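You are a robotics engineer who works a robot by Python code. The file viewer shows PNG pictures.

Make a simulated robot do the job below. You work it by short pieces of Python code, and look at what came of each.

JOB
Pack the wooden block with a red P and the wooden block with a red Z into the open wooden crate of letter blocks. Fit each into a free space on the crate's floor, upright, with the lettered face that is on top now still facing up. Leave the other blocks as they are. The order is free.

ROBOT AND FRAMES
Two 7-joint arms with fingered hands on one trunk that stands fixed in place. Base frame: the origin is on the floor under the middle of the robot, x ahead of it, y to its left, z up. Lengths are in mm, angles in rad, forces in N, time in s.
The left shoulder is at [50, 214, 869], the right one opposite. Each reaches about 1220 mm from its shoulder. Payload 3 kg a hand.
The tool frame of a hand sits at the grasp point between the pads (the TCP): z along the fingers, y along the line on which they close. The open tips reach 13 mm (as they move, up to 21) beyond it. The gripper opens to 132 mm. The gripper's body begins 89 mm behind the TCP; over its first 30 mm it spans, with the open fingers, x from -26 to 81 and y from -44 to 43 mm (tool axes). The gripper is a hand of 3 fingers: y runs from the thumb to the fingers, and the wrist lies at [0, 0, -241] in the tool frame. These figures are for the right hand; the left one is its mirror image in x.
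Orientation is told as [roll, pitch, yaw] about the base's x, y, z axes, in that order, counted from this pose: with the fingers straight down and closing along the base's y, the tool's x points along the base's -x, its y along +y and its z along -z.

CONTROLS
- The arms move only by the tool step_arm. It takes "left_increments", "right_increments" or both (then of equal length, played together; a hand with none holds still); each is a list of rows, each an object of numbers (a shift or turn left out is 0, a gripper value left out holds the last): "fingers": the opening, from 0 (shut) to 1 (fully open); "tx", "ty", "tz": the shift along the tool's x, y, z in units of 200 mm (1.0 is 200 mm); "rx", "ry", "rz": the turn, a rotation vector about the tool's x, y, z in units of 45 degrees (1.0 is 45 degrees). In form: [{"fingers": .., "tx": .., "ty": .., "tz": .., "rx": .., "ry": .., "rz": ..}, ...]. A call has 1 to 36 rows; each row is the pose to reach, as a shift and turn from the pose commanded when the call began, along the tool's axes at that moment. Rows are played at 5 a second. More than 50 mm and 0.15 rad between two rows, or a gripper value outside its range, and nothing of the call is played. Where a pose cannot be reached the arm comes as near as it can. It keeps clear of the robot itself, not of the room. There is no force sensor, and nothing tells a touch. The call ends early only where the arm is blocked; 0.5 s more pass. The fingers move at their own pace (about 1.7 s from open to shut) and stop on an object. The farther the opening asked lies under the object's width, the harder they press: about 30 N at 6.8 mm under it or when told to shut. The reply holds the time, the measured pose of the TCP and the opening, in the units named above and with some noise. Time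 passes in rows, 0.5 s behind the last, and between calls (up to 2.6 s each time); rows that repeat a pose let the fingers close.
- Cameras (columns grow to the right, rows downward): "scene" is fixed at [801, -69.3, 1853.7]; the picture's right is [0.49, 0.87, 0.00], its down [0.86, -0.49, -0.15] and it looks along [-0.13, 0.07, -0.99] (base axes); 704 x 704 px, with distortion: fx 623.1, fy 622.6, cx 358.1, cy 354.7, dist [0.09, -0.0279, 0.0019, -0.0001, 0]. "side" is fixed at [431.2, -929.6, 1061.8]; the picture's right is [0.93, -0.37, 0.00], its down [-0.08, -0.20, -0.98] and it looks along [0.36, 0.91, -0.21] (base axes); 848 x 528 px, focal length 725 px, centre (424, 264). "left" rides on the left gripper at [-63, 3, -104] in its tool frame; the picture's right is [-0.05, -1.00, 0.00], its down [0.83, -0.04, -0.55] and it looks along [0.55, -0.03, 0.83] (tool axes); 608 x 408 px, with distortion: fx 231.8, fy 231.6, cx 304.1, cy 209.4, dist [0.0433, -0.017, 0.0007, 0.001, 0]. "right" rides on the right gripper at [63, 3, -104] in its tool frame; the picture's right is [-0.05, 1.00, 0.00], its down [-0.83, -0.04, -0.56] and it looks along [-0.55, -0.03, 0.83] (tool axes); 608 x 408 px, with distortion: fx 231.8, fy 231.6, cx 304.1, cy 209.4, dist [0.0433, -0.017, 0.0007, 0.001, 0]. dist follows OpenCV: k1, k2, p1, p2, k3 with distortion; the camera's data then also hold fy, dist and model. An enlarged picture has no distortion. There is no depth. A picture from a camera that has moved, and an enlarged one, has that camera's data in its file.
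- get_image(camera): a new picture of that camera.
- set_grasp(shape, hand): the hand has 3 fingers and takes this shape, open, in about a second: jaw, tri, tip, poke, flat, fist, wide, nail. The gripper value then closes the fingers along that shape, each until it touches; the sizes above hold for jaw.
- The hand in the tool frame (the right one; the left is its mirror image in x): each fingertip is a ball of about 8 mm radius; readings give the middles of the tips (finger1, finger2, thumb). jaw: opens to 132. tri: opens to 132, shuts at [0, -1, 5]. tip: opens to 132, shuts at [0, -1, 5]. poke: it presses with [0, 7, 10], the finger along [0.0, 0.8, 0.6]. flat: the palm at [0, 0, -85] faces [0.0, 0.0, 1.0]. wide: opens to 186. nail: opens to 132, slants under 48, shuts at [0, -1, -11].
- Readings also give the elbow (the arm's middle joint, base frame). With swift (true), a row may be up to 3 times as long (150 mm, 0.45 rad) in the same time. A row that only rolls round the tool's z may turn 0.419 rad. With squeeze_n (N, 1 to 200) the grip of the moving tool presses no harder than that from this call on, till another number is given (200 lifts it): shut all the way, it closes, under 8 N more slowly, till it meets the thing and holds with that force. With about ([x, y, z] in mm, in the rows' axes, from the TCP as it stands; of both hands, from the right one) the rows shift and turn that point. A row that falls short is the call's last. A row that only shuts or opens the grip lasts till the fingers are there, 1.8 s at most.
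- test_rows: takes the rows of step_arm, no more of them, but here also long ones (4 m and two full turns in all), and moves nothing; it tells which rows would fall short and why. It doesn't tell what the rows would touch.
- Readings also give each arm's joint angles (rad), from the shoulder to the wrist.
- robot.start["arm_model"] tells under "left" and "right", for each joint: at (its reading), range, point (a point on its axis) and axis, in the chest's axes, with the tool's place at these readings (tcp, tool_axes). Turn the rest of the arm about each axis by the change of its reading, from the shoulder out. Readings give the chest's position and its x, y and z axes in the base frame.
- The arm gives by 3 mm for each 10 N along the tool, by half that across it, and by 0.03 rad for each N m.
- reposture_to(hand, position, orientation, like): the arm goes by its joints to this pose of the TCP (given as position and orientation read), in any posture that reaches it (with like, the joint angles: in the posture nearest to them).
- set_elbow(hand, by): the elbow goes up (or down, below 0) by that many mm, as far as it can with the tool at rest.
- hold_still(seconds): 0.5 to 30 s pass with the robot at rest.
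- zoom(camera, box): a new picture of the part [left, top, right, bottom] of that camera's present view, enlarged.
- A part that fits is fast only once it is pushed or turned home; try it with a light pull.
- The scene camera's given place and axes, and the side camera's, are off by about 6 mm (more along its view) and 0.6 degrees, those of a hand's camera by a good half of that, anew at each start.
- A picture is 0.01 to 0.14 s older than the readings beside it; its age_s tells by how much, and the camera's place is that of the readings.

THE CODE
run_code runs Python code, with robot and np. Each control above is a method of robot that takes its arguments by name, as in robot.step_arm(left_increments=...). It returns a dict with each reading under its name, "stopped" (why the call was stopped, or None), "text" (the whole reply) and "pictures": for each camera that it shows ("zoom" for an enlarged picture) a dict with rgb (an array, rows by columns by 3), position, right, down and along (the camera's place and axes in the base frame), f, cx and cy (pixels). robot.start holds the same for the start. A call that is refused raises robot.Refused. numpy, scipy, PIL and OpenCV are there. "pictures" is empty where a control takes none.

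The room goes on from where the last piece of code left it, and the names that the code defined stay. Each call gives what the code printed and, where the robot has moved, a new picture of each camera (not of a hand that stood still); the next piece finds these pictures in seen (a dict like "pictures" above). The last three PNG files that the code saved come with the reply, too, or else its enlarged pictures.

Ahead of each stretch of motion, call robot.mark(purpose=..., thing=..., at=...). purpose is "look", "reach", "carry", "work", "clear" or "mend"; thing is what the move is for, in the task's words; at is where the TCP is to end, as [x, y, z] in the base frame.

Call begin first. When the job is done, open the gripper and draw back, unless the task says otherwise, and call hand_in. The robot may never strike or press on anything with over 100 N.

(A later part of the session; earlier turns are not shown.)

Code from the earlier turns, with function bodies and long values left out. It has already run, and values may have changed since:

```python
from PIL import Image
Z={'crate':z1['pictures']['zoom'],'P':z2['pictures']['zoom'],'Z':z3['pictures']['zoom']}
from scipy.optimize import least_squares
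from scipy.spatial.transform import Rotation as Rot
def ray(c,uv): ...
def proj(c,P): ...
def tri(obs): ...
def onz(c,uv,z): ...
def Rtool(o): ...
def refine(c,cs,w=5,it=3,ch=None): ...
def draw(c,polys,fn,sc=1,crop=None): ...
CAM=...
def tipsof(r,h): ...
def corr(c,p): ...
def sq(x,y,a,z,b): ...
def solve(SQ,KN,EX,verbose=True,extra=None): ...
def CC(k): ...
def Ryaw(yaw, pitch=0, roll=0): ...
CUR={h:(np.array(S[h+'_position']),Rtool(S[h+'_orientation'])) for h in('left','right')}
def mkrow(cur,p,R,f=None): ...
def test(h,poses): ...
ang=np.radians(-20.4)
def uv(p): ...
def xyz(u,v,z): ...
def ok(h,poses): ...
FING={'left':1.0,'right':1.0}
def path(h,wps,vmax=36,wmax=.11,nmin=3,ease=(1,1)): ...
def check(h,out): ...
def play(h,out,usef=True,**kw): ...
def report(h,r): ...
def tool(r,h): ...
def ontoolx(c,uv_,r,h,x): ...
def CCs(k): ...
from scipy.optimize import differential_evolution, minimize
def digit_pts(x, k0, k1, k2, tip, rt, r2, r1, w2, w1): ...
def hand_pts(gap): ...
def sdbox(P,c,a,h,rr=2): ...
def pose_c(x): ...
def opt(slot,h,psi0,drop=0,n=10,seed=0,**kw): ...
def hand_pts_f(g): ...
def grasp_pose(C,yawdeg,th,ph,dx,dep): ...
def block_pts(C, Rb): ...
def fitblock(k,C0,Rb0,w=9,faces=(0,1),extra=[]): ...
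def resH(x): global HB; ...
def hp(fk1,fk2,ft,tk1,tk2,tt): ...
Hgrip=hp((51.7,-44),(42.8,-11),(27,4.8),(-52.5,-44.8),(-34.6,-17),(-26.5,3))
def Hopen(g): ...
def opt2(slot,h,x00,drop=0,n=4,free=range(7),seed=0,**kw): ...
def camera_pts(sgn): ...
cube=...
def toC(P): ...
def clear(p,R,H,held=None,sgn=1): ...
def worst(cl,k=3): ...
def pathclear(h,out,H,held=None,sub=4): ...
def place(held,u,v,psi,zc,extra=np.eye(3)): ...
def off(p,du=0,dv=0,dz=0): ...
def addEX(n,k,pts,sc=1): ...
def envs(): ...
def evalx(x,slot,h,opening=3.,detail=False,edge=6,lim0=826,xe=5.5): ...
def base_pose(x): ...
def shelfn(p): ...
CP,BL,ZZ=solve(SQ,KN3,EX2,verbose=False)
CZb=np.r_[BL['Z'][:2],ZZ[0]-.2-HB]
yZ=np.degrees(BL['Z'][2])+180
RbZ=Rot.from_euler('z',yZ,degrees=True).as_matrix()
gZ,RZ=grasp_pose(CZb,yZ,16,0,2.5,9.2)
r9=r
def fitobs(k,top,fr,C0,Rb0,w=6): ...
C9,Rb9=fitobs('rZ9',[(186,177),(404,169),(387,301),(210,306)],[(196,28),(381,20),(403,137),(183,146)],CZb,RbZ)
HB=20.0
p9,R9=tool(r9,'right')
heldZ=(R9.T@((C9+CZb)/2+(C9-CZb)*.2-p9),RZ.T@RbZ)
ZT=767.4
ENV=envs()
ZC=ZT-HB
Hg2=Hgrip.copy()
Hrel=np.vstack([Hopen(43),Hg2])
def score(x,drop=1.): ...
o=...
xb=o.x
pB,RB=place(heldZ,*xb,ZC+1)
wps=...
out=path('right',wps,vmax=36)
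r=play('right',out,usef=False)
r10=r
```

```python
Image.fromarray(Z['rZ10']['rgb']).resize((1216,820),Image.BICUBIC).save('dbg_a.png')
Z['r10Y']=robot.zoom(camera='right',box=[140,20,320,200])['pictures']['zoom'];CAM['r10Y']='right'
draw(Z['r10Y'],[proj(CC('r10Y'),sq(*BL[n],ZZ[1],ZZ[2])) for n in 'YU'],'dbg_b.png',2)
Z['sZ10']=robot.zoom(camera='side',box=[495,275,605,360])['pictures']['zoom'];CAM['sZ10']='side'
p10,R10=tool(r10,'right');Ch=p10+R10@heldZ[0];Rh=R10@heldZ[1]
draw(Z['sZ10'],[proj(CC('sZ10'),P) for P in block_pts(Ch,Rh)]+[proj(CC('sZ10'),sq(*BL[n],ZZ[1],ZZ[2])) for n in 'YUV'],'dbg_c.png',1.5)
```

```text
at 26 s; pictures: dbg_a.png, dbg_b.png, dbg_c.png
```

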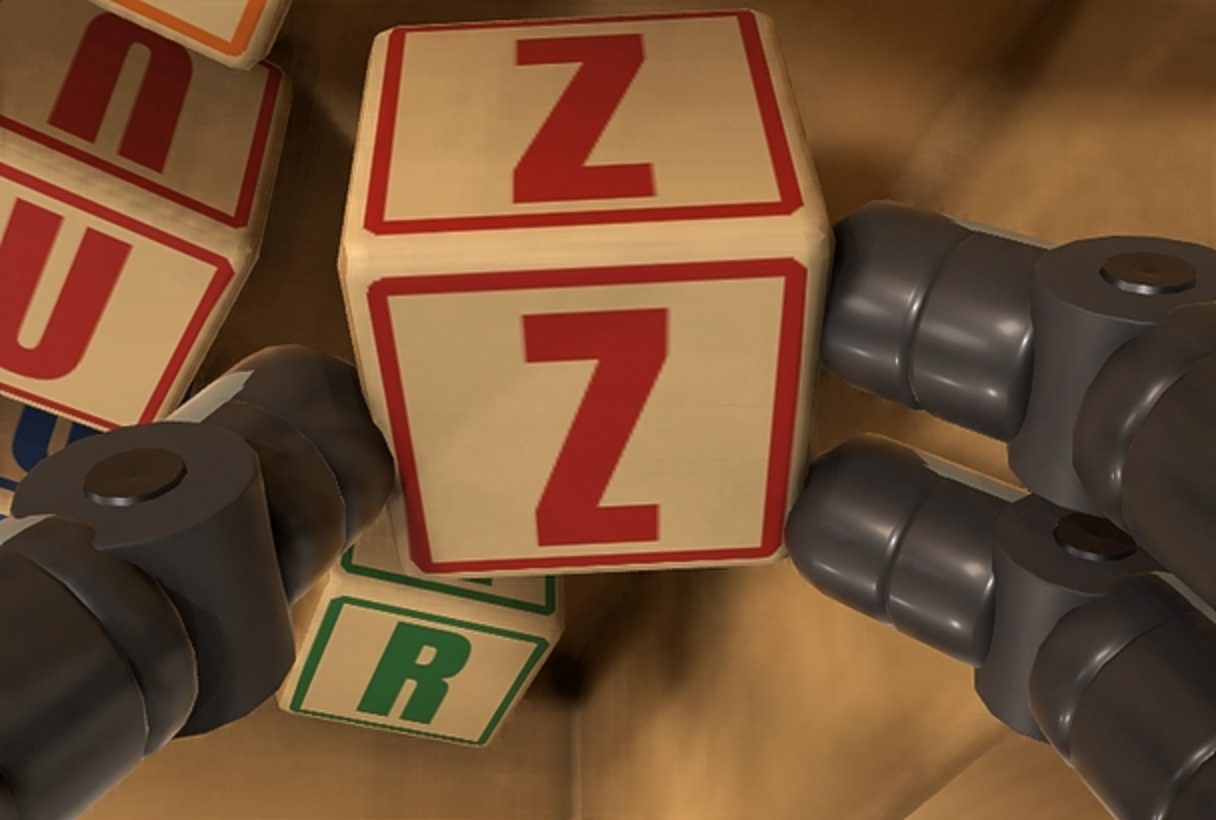

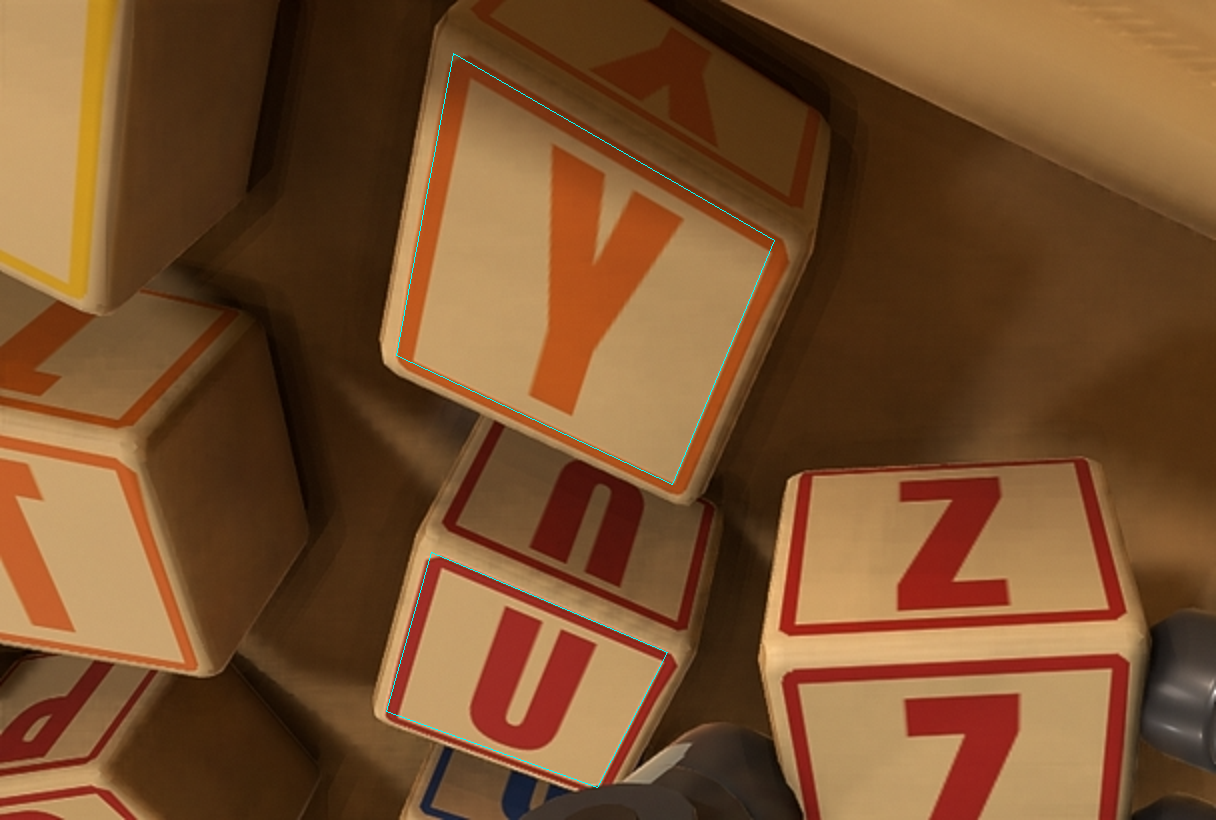

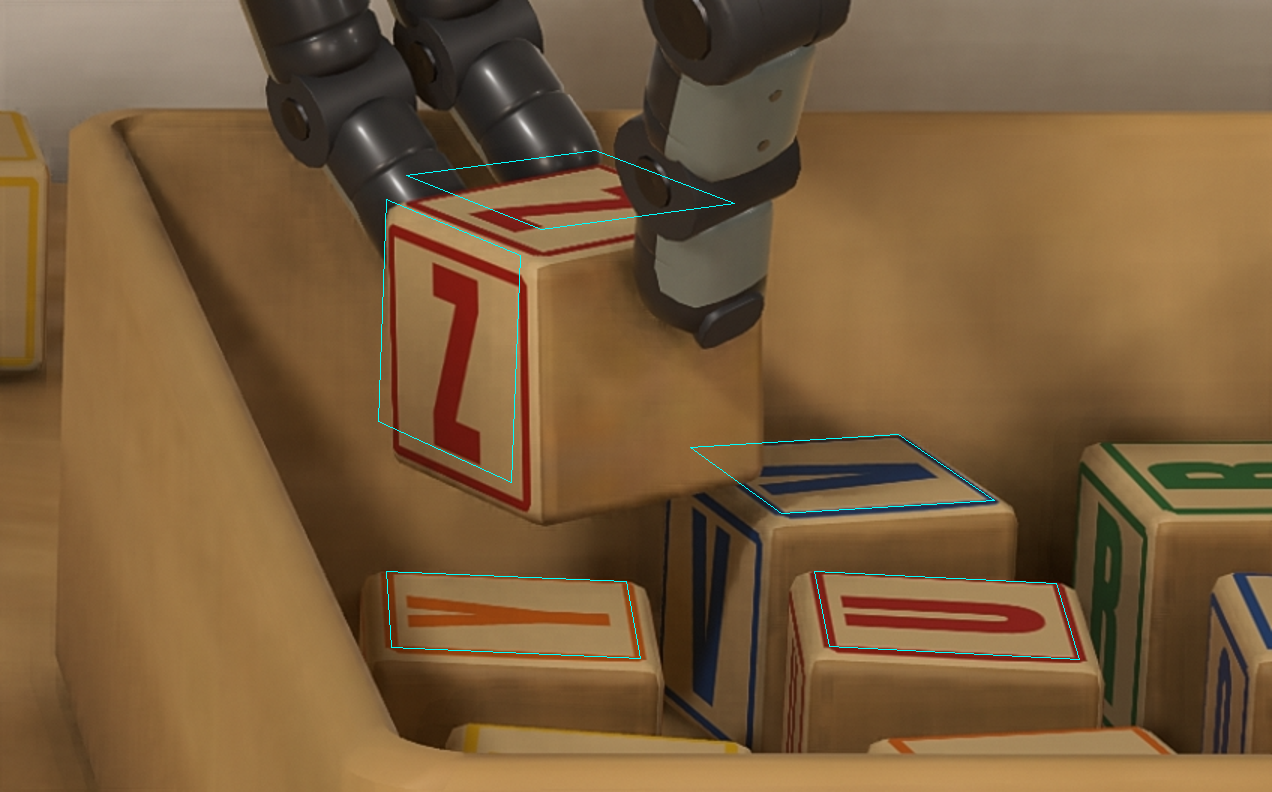

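```python
HB=20.1
topo=np.array([(376,287),(797,267),(773,548),(421,565)])/2;fro=np.array([(398,30),(746,13),(793,205),(374,226)])/2
sfr=np.array([(526,506),(396,452),(394,230),(524,281)])/1.5;stop=np.array([(543,253),(408,204),(604,166)])/1.5
def res(x,ws=1):
    B=block_pts(Ch+x[:3],Rot.from_rotvec(x[3:6]).as_matrix()@Rh)
    return np.r_[(proj(CC('rZ10'),B[0])-topo).ravel(),(proj(CC('rZ10'),B[1])-fro).ravel(),ws*(proj(CC('sZ10'),B[1]+x[6:9])-sfr).ravel(),ws*(proj(CC('sZ10'),B[0][:3]+x[6:9])-stop).ravel(),x[6:9]/.6]
for ws in(0,1):
    o=least_squares(res,np.zeros(9),args=(ws,));print(o.x[:3],np.degrees(o.x[3:6]),o.x[6:],np.abs(o.fun).max())
C10=Ch+o.x[:3];Rb10=Rot.from_rotvec(o.x[3:6]).as_matrix()@Rh
HB=20.
heldZ2=(R10.T@(C10-p10),R10.T@Rb10)
print(heldZ2[0],'block euler',np.degrees(Rot.from_matrix(Rb10).as_euler('xyz')),'contacts in block',(tipsof(r10,'right')-C10)@Rb10)
print('block uv',uv(C10),C10[2])
# the hand pose that makes it level
def placeH(u,v,psi,k,drop):
    # k: share of the block's tilt that the hand corrects
    Rb=Rot.from_euler('z',ang+np.radians(psi)).as_matrix()
    Ra=Rb@heldZ[1].T;Rl=Rb@heldZ2[1].T
    R=Rot.from_rotvec(k*Rot.from_matrix(Rl@Ra.T).as_rotvec()).as_matrix()@Ra
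    low=((heldZ2[0]+cube@heldZ2[1].T)@R.T)[:,2].min()-2
    p=xyz(u,v,0)-R@heldZ2[0];p[2]=ZT-2*HB+drop-low
    return p,R
def sc(x,k):
    v=np.array(list(clear(*placeH(*x,k,.5),Hrel,heldZ2).values()));return np.log(np.exp(-v/.4).sum())*.4
SOL={}
for k in(0,.5,1):
    o=minimize(sc,xb,args=(k,),method='Nelder-Mead',options=dict(initial_simplex=np.array([xb]*4)+np.vstack([np.zeros(3),np.diag([2,2,4])])))
    p,R=placeH(*o.x,k,.5);SOL[k]=(p,R);W=p-241*R[:,2]
    print(k,o.x,p,worst(clear(p,R,Hrel,heldZ2),7),'reach',np.hypot(W[0]-50,W[1]+214).round(1),ok('right',[(p+[0,0,40],R),(p,R)])[1][:60])
```

```text
[ 3.   1.5 -4.1] [-0.7 -3.9 -0.8] [0. 0. 0.] 2.335245710283374
[ 2.9  1.4 -4.1] [-0.9 -3.5 -0.9] [ 0.1 -0.   0.4] 2.4132667267739976
[ 4.6 -0.5 19.6] block euler [-1.4 -3.5  4.2] contacts in block [[-10.4  24.8  13.1]
 [ 13.   25.   18. ]
 [  1.1 -27.1  16.2]]
block uv [ 59.7 226.5] 790.7608142584587
0 [ 57.6 228.8  22.7] [ 923.1 -115.6  769.5] Y:2.0 bV:2.1 side:2.2 near:2.3 U:8.7 bY:9.7 V:12.6 reach 812.4 every row is in reach
right fingertips at the last pose, as 
0.5 [ 57.2 228.5  24. ] [ 923.3 -115.9  768.8] Y:2.5 bV:2.5 side:2.7 near:2.8 U:7.8 bY:9.3 V:13.1 reach 819.3 every row is in reach
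right fingertips at the last pose, as 
1 [ 56.9 228.1  25.5] [ 923.5 -116.4  768.1] bV:3.0 Y:3.0 side:3.3 near:3.4 U:6.7 bY:8.7 V:12.3 reach 826.4 row 2 (row 2: the arm can't take that pose from this posture
at 26 s; pictures: scene, side
```

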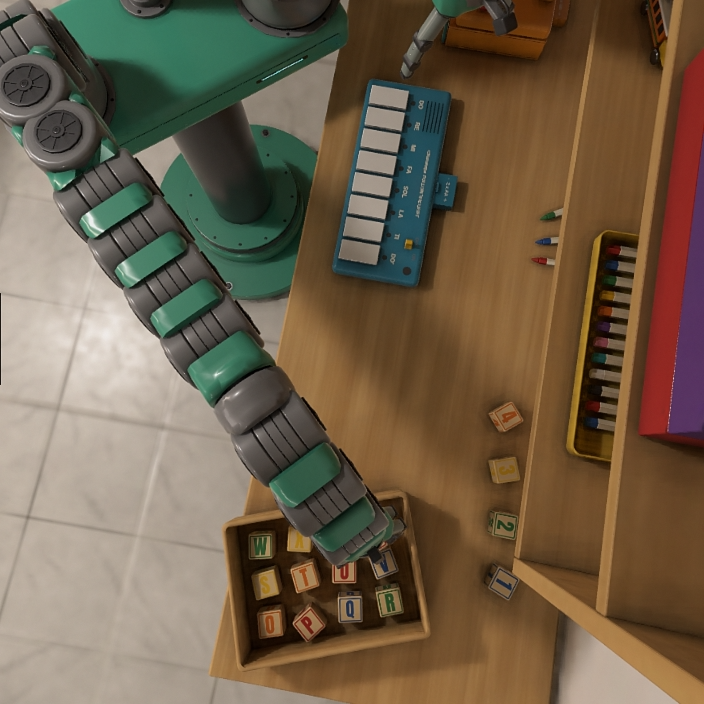

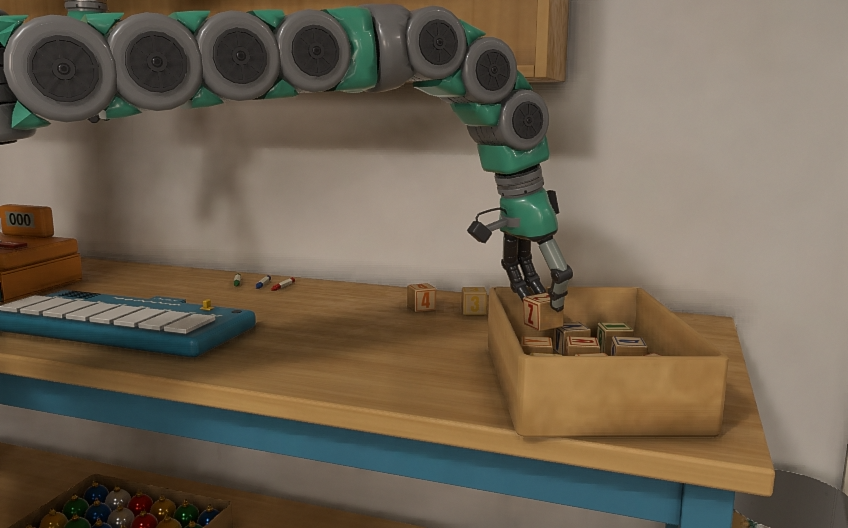

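```python
zz=robot.zoom(camera='right',box=[210,120,410,260])['pictures']['zoom']
print('change since last view',np.abs(zz['rgb'].astype(int)-Z['rZ10']['rgb']).mean())
k=.25
o=minimize(sc,[57.4,228.6,23.3],args=(k,),method='Nelder-Mead',options=dict(initial_simplex=np.array([[57.4,228.6,23.3]]*4)+np.vstack([np.zeros(3),np.diag([1,1,2])])))
pB,RB=placeH(*o.x,k,0.);print(o.x,pB,worst(clear(pB,RB,Hrel,heldZ2),7))
CUR['right']=(CUR['right'][0]+np.array([-.6,.2,-.9]),CUR['right'][1])
out=[(off(pB,0,0,41.5),RB,0.),(off(pB,-.6,0,37),RB,0.)]+[(off(pB,-.6*dz/37,0,dz),RB,0.) for dz in(29,20,12,6,2,0)]
print(check('right',out));pathclear('right',out,Hg2,heldZ2)
if check('right',out) is None and np.abs(zz['rgb'].astype(int)-Z['rZ10']['rgb']).mean()<3:
    r=play('right',out,usef=False);r11=r
    Z['r11']=robot.zoom(camera='right',box=[100,0,500,270])['pictures']['zoom'];CAM['r11']='right'
    Z['cH11']=robot.zoom(camera='scene',box=[305,475,435,605])['pictures']['zoom'];CAM['cH11']='scene'
    Z['sH11']=robot.zoom(camera='side',box=[460,240,640,370])['pictures']['zoom'];CAM['sH11']='side'
```

```text
change since last view 6.751210151904151
[ 57.4 228.7  23.2] [ 923.2 -115.7  768.6] Y:2.1 bV:2.3 side:2.4 near:2.5 U:8.3 bY:9.6 V:12.7
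None
[ 923.2 -115.7  810.1] [ 56.6 228.8] bV:5.8 bY:10.4 side:14.7
[ 922.7 -115.5  805.6] [ 56.  228.8] bV:3.6 bY:9.9 side:11.4
[ 922.8 -115.5  797.6] [ 56.2 228.8] bV:2.8 side:6.9 bY:9.8
[ 922.9 -115.6  788.6] [ 56.3 228.8] bV:2.6 side:5.4 bY:9.7
[ 923.1 -115.6  780.6] [ 56.4 228.8] bV:2.5 side:5.4 near:7.5
[ 923.1 -115.7  774.6] [ 56.5 228.8] bV:2.4 near:4.7 side:4.7
[ 923.2 -115.7  770.6] [ 56.6 228.8] bV:2.3 near:3.4 side:4.2
[ 923.2 -115.7  768.6] [ 56.6 228.8] bV:2.3 side:2.9 near:3.1
at 26 s; pictures: scene, side, 190_zoom.png
```

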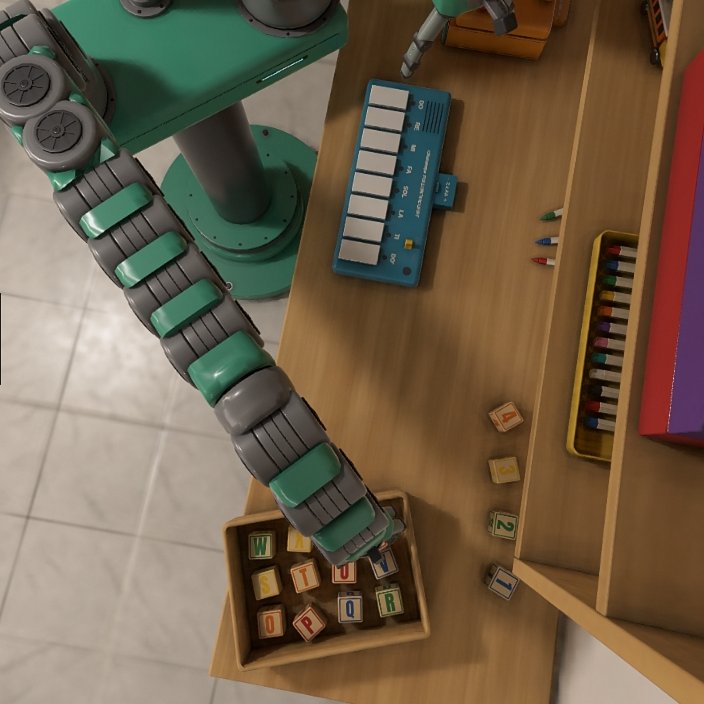

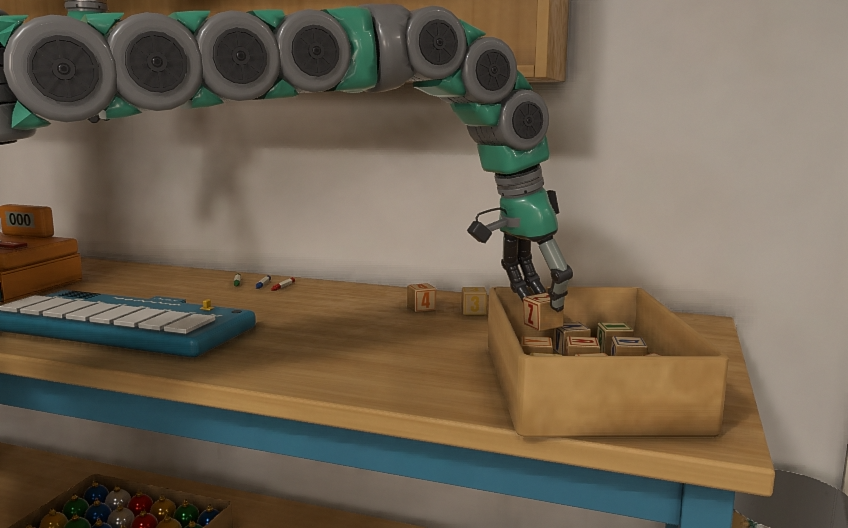

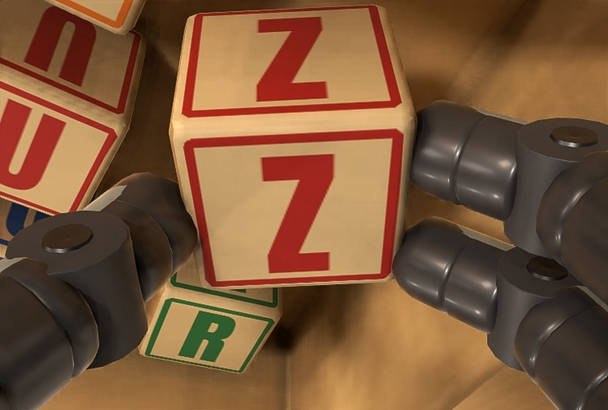

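```python
r=play('right',out,usef=False);r11=r
Z['r11']=robot.zoom(camera='right',box=[100,0,500,270])['pictures']['zoom'];CAM['r11']='right'
Z['cH11']=robot.zoom(camera='scene',box=[305,475,435,605])['pictures']['zoom'];CAM['cH11']='scene'
Z['sH11']=robot.zoom(camera='side',box=[460,240,640,370])['pictures']['zoom'];CAM['sH11']='side'
```

```text
stopped None t 27.9 pos [ 922.2 -115.6  770.2] err [-1.   0.1  1.6] roterr deg [0.09, -0.21, 0.02]
gap 36.0 tips [[11.7, 24.8, 5.2], [-12.2, 24.7, 5.5], [0.3, -27.2, 3.4]] q [-0.093, 0.503, -0.016, 0.009, -0.009, 0.445, -1.499] elbow [601.7, -152.2, 1085.4]
at 28 s; pictures: scene, right, side, 195_zoom.png, 196_zoom.png, 197_zoom.png
```

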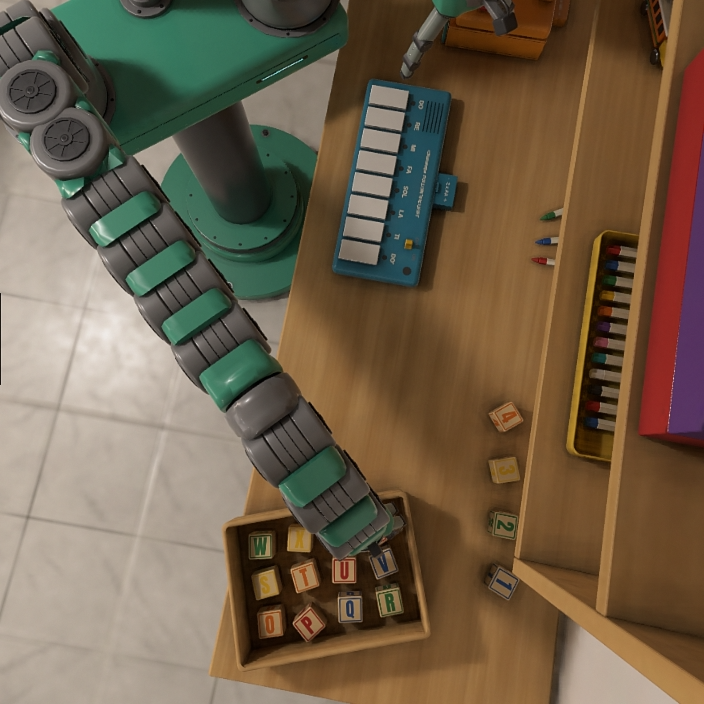

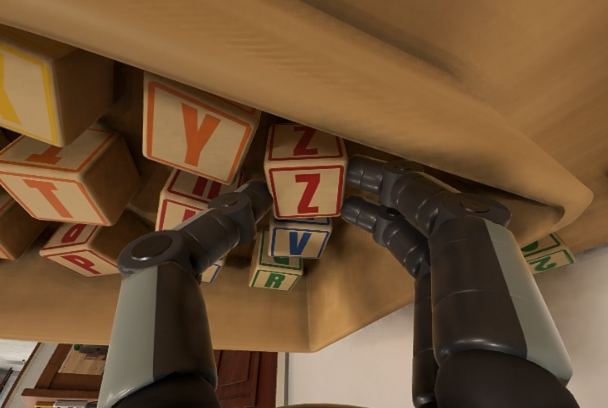

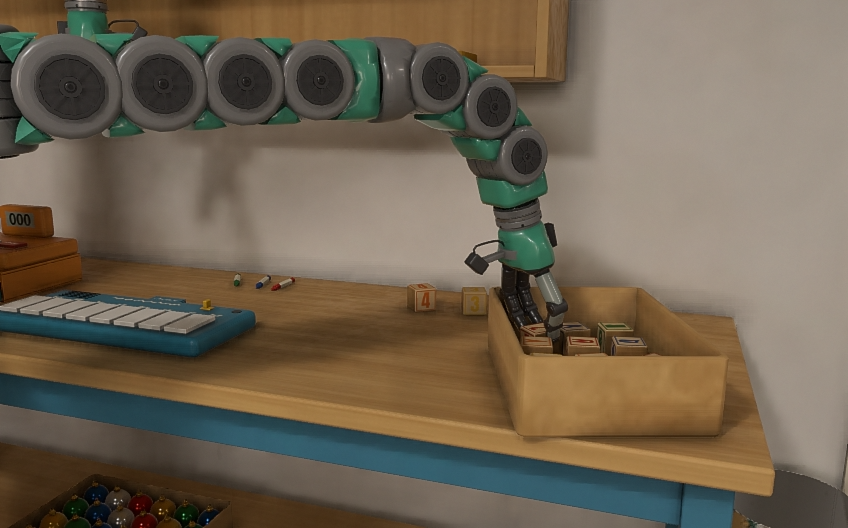

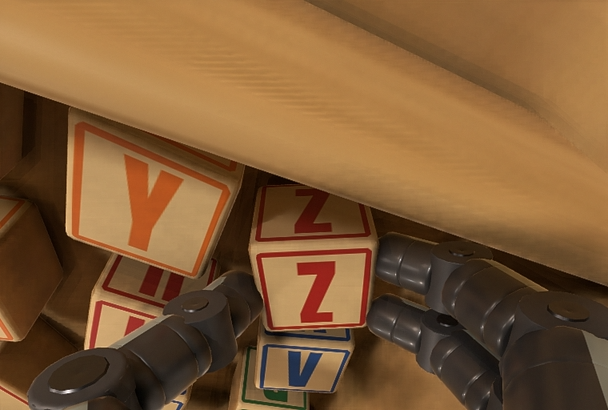

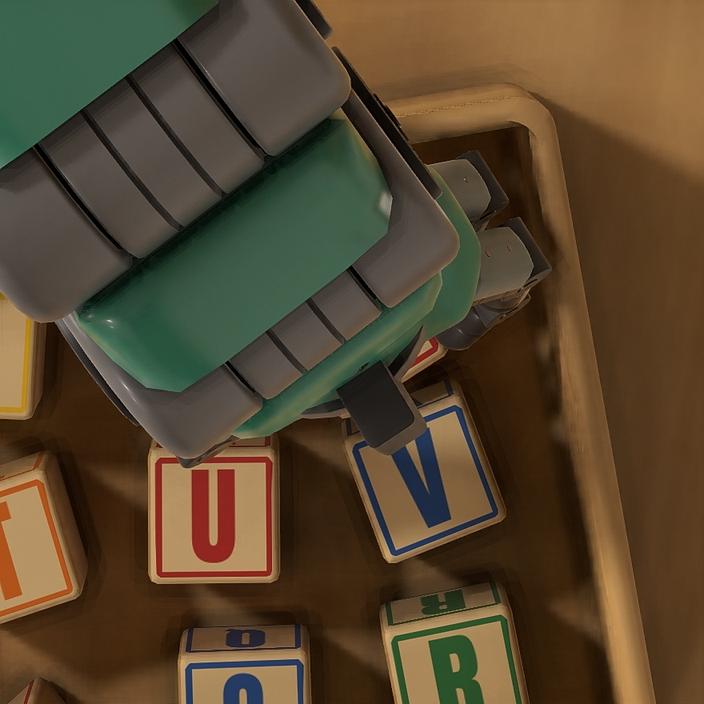

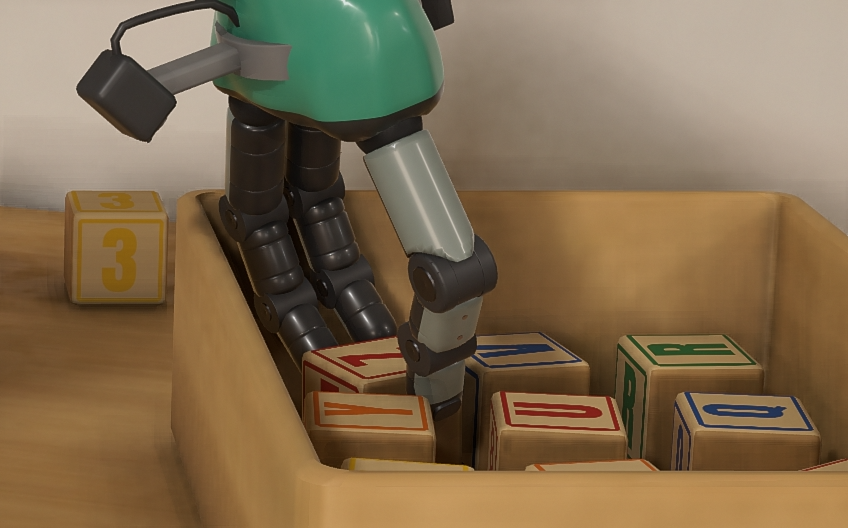

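```python
FING['right']=.33
Rend=Ryaw(5,20)
wps=[(off(pB,0,0,25),RB,.33),(off(pB,-3,-1,58),RB,.34),(off(pB,-45,-25,108),Ryaw(4,18),.6),(np.array([745.,-190,925]),Rend,1.)]
out=[(pB,RB,.33),(pB,RB,.33)]+[(off(pB,0,0,dz),RB,.33) for dz in(5,14)]
save=CUR['right'];CUR['right']=out[-1][:2]
out+=path('right',wps,vmax=28,ease=(0,1));CUR['right']=save
print(len(out),check('right',out))
ENV['Z']=(np.r_[57,229,ZT-HB],np.radians(23),(HB,HB,HB),2)
for p,R,f in out: print(p,round(f,2),worst(clear(p,R,Hopen(min(f*132,90))),3))
if check('right',out) is None:
    robot.mark(purpose='clear',thing='wooden block with a red Z',at=out[-1][0].tolist())
    r=play('right',out);r12=r
    Z['crate12']=robot.zoom(camera='scene',box=[210,470,450,690])['pictures']['zoom'];CAM['crate12']='scene'
    Z['sC12']=robot.zoom(camera='side',box=[470,265,750,450])['pictures']['zoom'];CAM['sC12']='side'
```

```text
15 None
[ 923.2 -115.7  768.6] 0.33 Z:0.8 Y:2.0 side:2.2
[ 923.2 -115.7  768.6] 0.33 Z:0.8 Y:2.0 side:2.2
[ 923.2 -115.7  773.6] 0.33 Z:0.9 side:2.2 Y:3.6
[ 923.2 -115.7  782.6] 0.33 side:2.2 Z:4.4 Y:8.1
[ 922.2 -115.6  811.5] 0.34 side:14.7 near:16.6 Z:29.9
[ 916.1 -115.9  837.2] 0.39 near:27.5 side:30.2 Z:55.6
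[ 896.4 -118.9  859.4] 0.49 near:35.8 side:50.3 Y:78.9
[ 872.7 -123.4  876.4] 0.6 near:52.3 side:67.9 Y:96.0
[ 851.1 -129.7  889.3] 0.67 near:70.2 side:84.7 X:110.1
[ 828.7 -139.1  901.4] 0.75 near:80.0 side:106.4 X:123.8
[ 805.2 -151.4  911.7] 0.82 near:90.9 side:130.6 side0:136.4
[ 780.6 -166.1  919.6] 0.9 near:101.9 side0:129.9 X:150.0
[ 761.6 -178.6  923.4] 0.95 near:109.6 side0:126.5 W:160.4
[ 749.6 -186.8  924.7] 0.99 near:114.0 side0:125.2 W:164.7
[ 745. -190.  925.] 1.0 near:115.5 side0:124.9 W:166.1
stopped None t 32.0 pos [ 743.7 -190.2  925.3] err [-1.3 -0.2  0.3] roterr deg [-0.05, -0.0, -0.15]
gap 125.4 tips [[12.2, 72.7, 4.7], [-11.5, 75.0, 4.5], [0.6, -72.7, 4.2]] q [-0.15, 0.204, 0.119, 0.358, -0.232, 0.25, -1.534] elbow [437.1, -220.2, 1330.9]
at 32 s; pictures: scene, right, side, 202_zoom.png, 203_zoom.png
```

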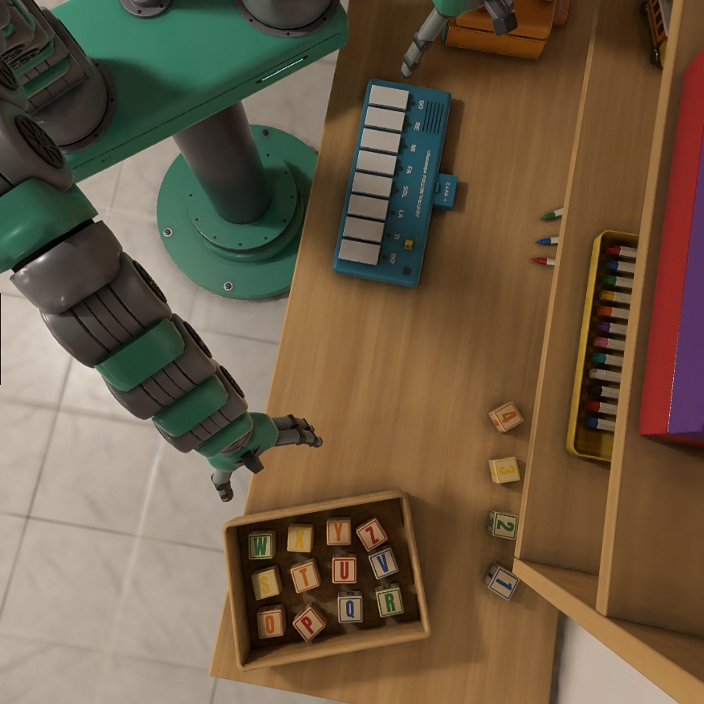

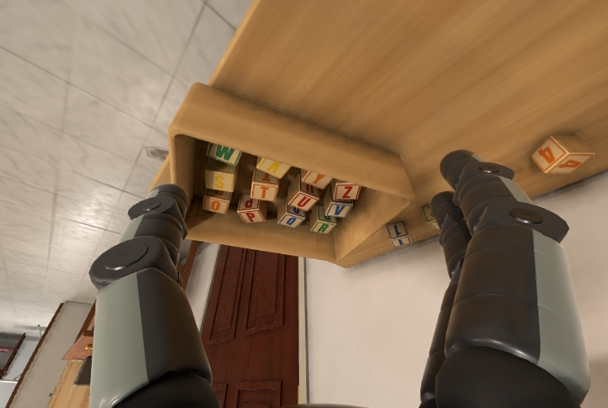

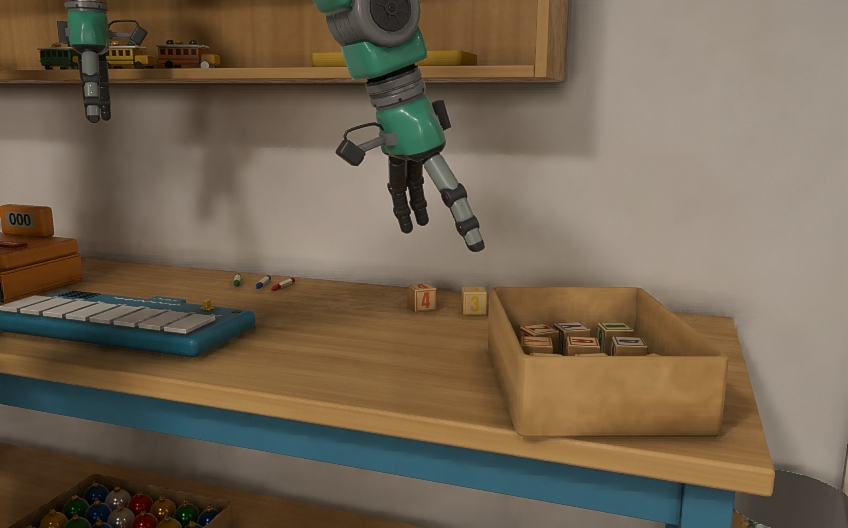

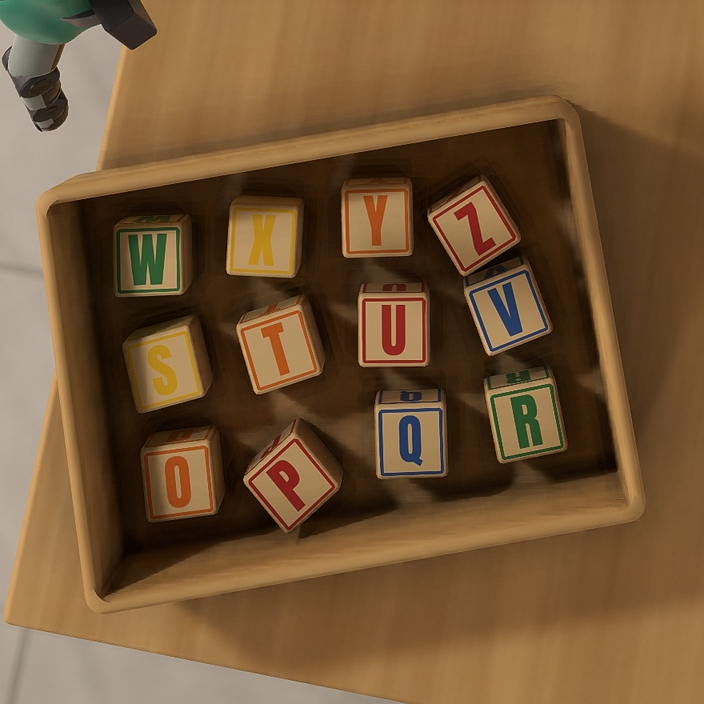

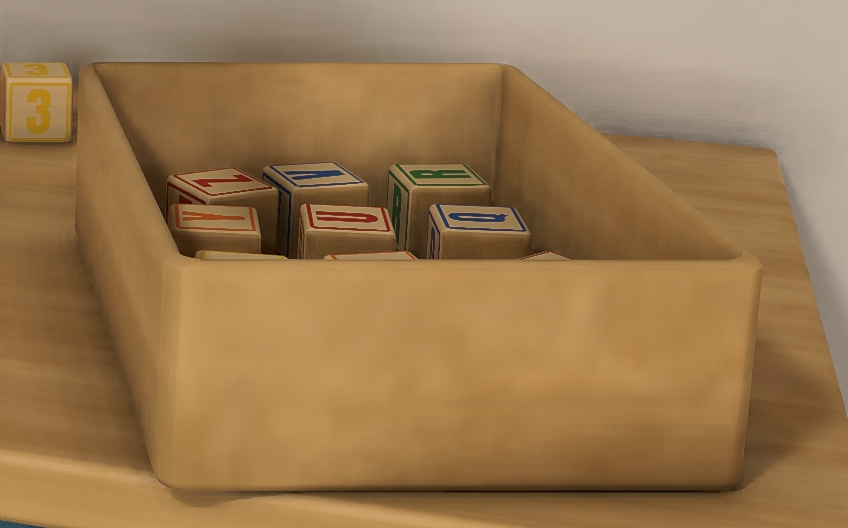

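```python
Z['cZ']=robot.zoom(camera='scene',box=[315,480,440,605])['pictures']['zoom'];CAM['cZ']='scene'
Z['sZf']=robot.zoom(camera='side',box=[505,305,605,365])['pictures']['zoom'];CAM['sZf']='side'
Z['rCf']=robot.zoom(camera='right',box=[190,130,380,250])['pictures']['zoom'];CAM['rCf']='right'
Zq=refine(Z['crate12'],[(434,220),(487,189),(517,241),(464,272)],3)
Pq=refine(Z['crate12'],[(249,481),(296,440),(337,486),(290,527)],3)
PZ=np.array([onz(CC('crate12'),x,ZZ[1]) for x in Zq]);PP=np.array([onz(CC('crate12'),x,ZZ[1]) for x in Pq])
for n,P in(('Z',PZ),('P',PP)): print(n,uv(P.mean(0)),np.linalg.norm(P-np.roll(P,1,0),axis=1))
draw(Z['sZf'],[proj(CC('sZf'),PZ)]+[proj(CC('sZf'),sq(*BL[n],ZZ[1],ZZ[2])) for n in 'YUV'],'dbg_a.png',1.4)
draw(Z['rCf'],[proj(CC('rCf'),PZ),proj(CC('rCf'),PP)]+[proj(CC('rCf'),sq(*BL[n],ZZ[1],ZZ[2])) for n in 'QV'],'dbg_b.png',2)
d=np.abs(Z['crate12']['rgb'].astype(int)-Z['crate']['rgb'].astype(int)).clip(0,85)*3
Image.fromarray(np.hstack([Z['cZ']['rgb'],d.astype(np.uint8)])).save('dbg_c.png')
```

```text
Z [ 55.2 227.4] [33.3 33.4 33.3 33.6]
P [174.1 105.6] [33.3 33.6 33.3 33.4]
at 32 s; pictures: dbg_a.png, dbg_b.png, dbg_c.png
```

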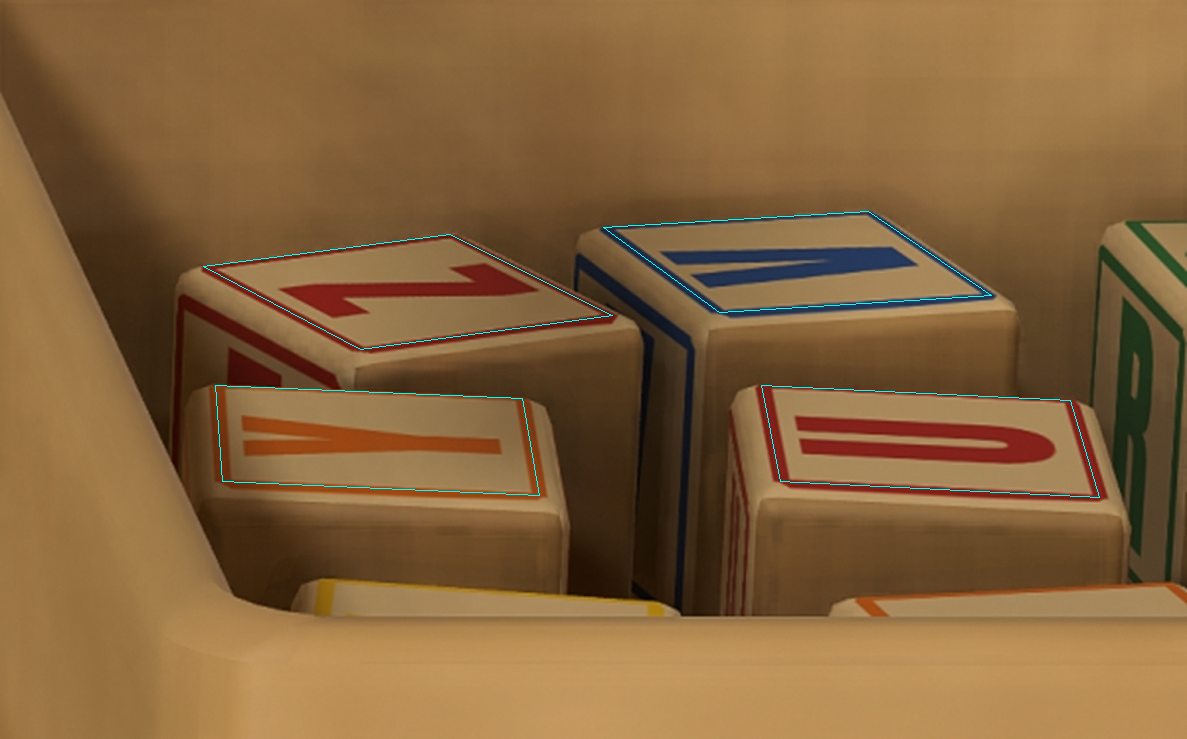

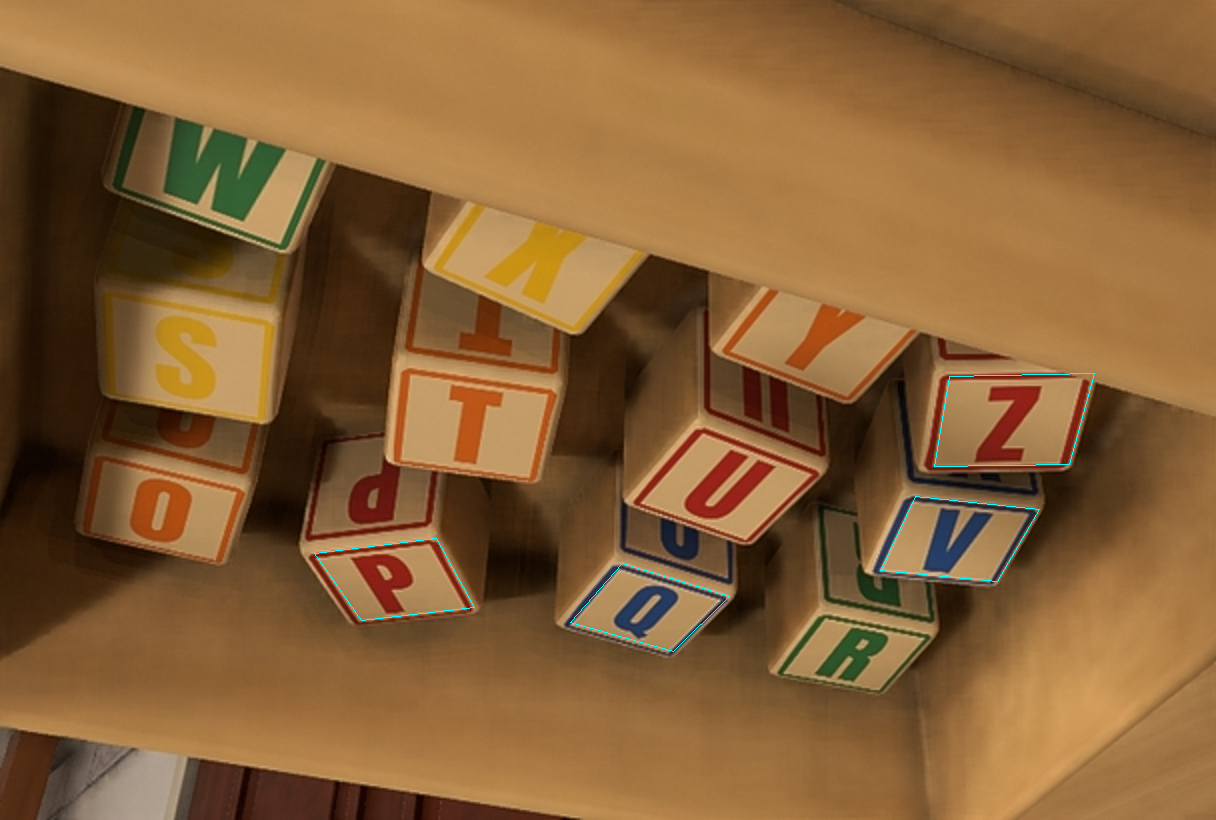

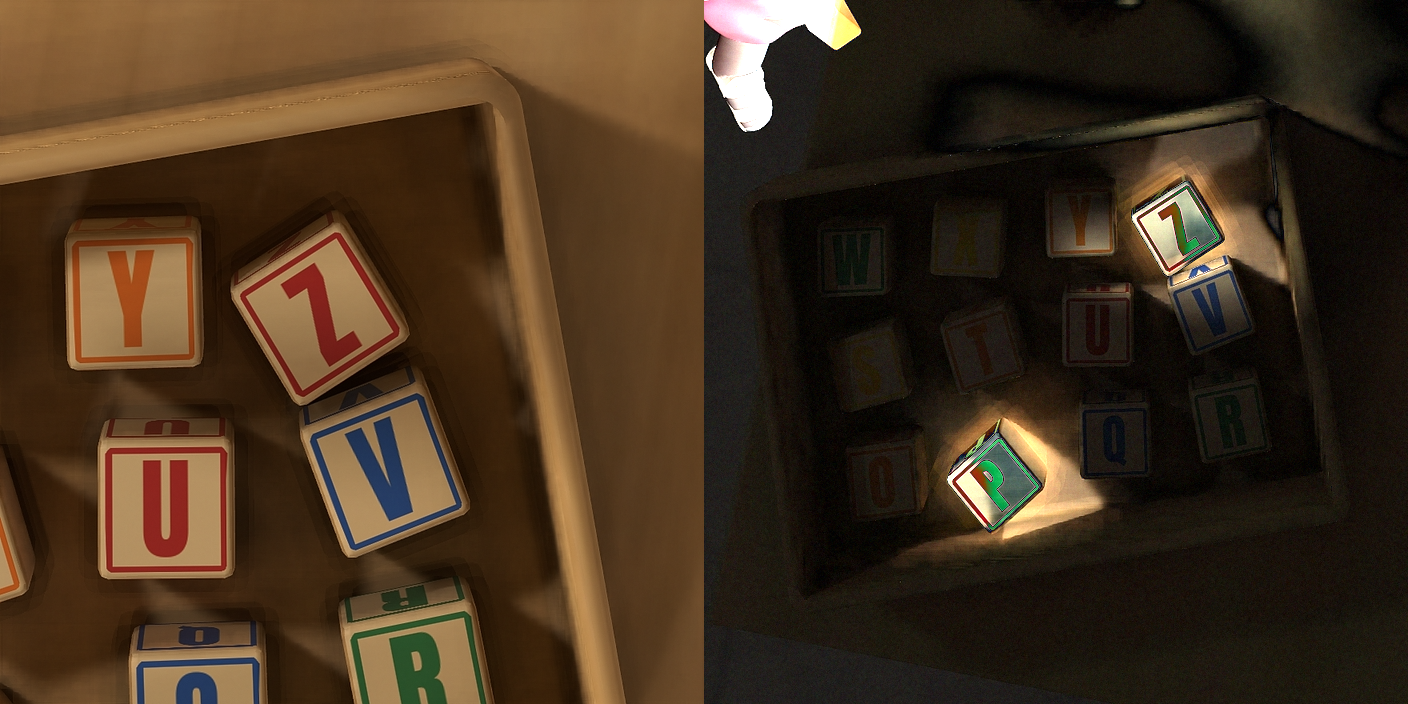

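Request:
hand_in()

```text
Handed in.
```

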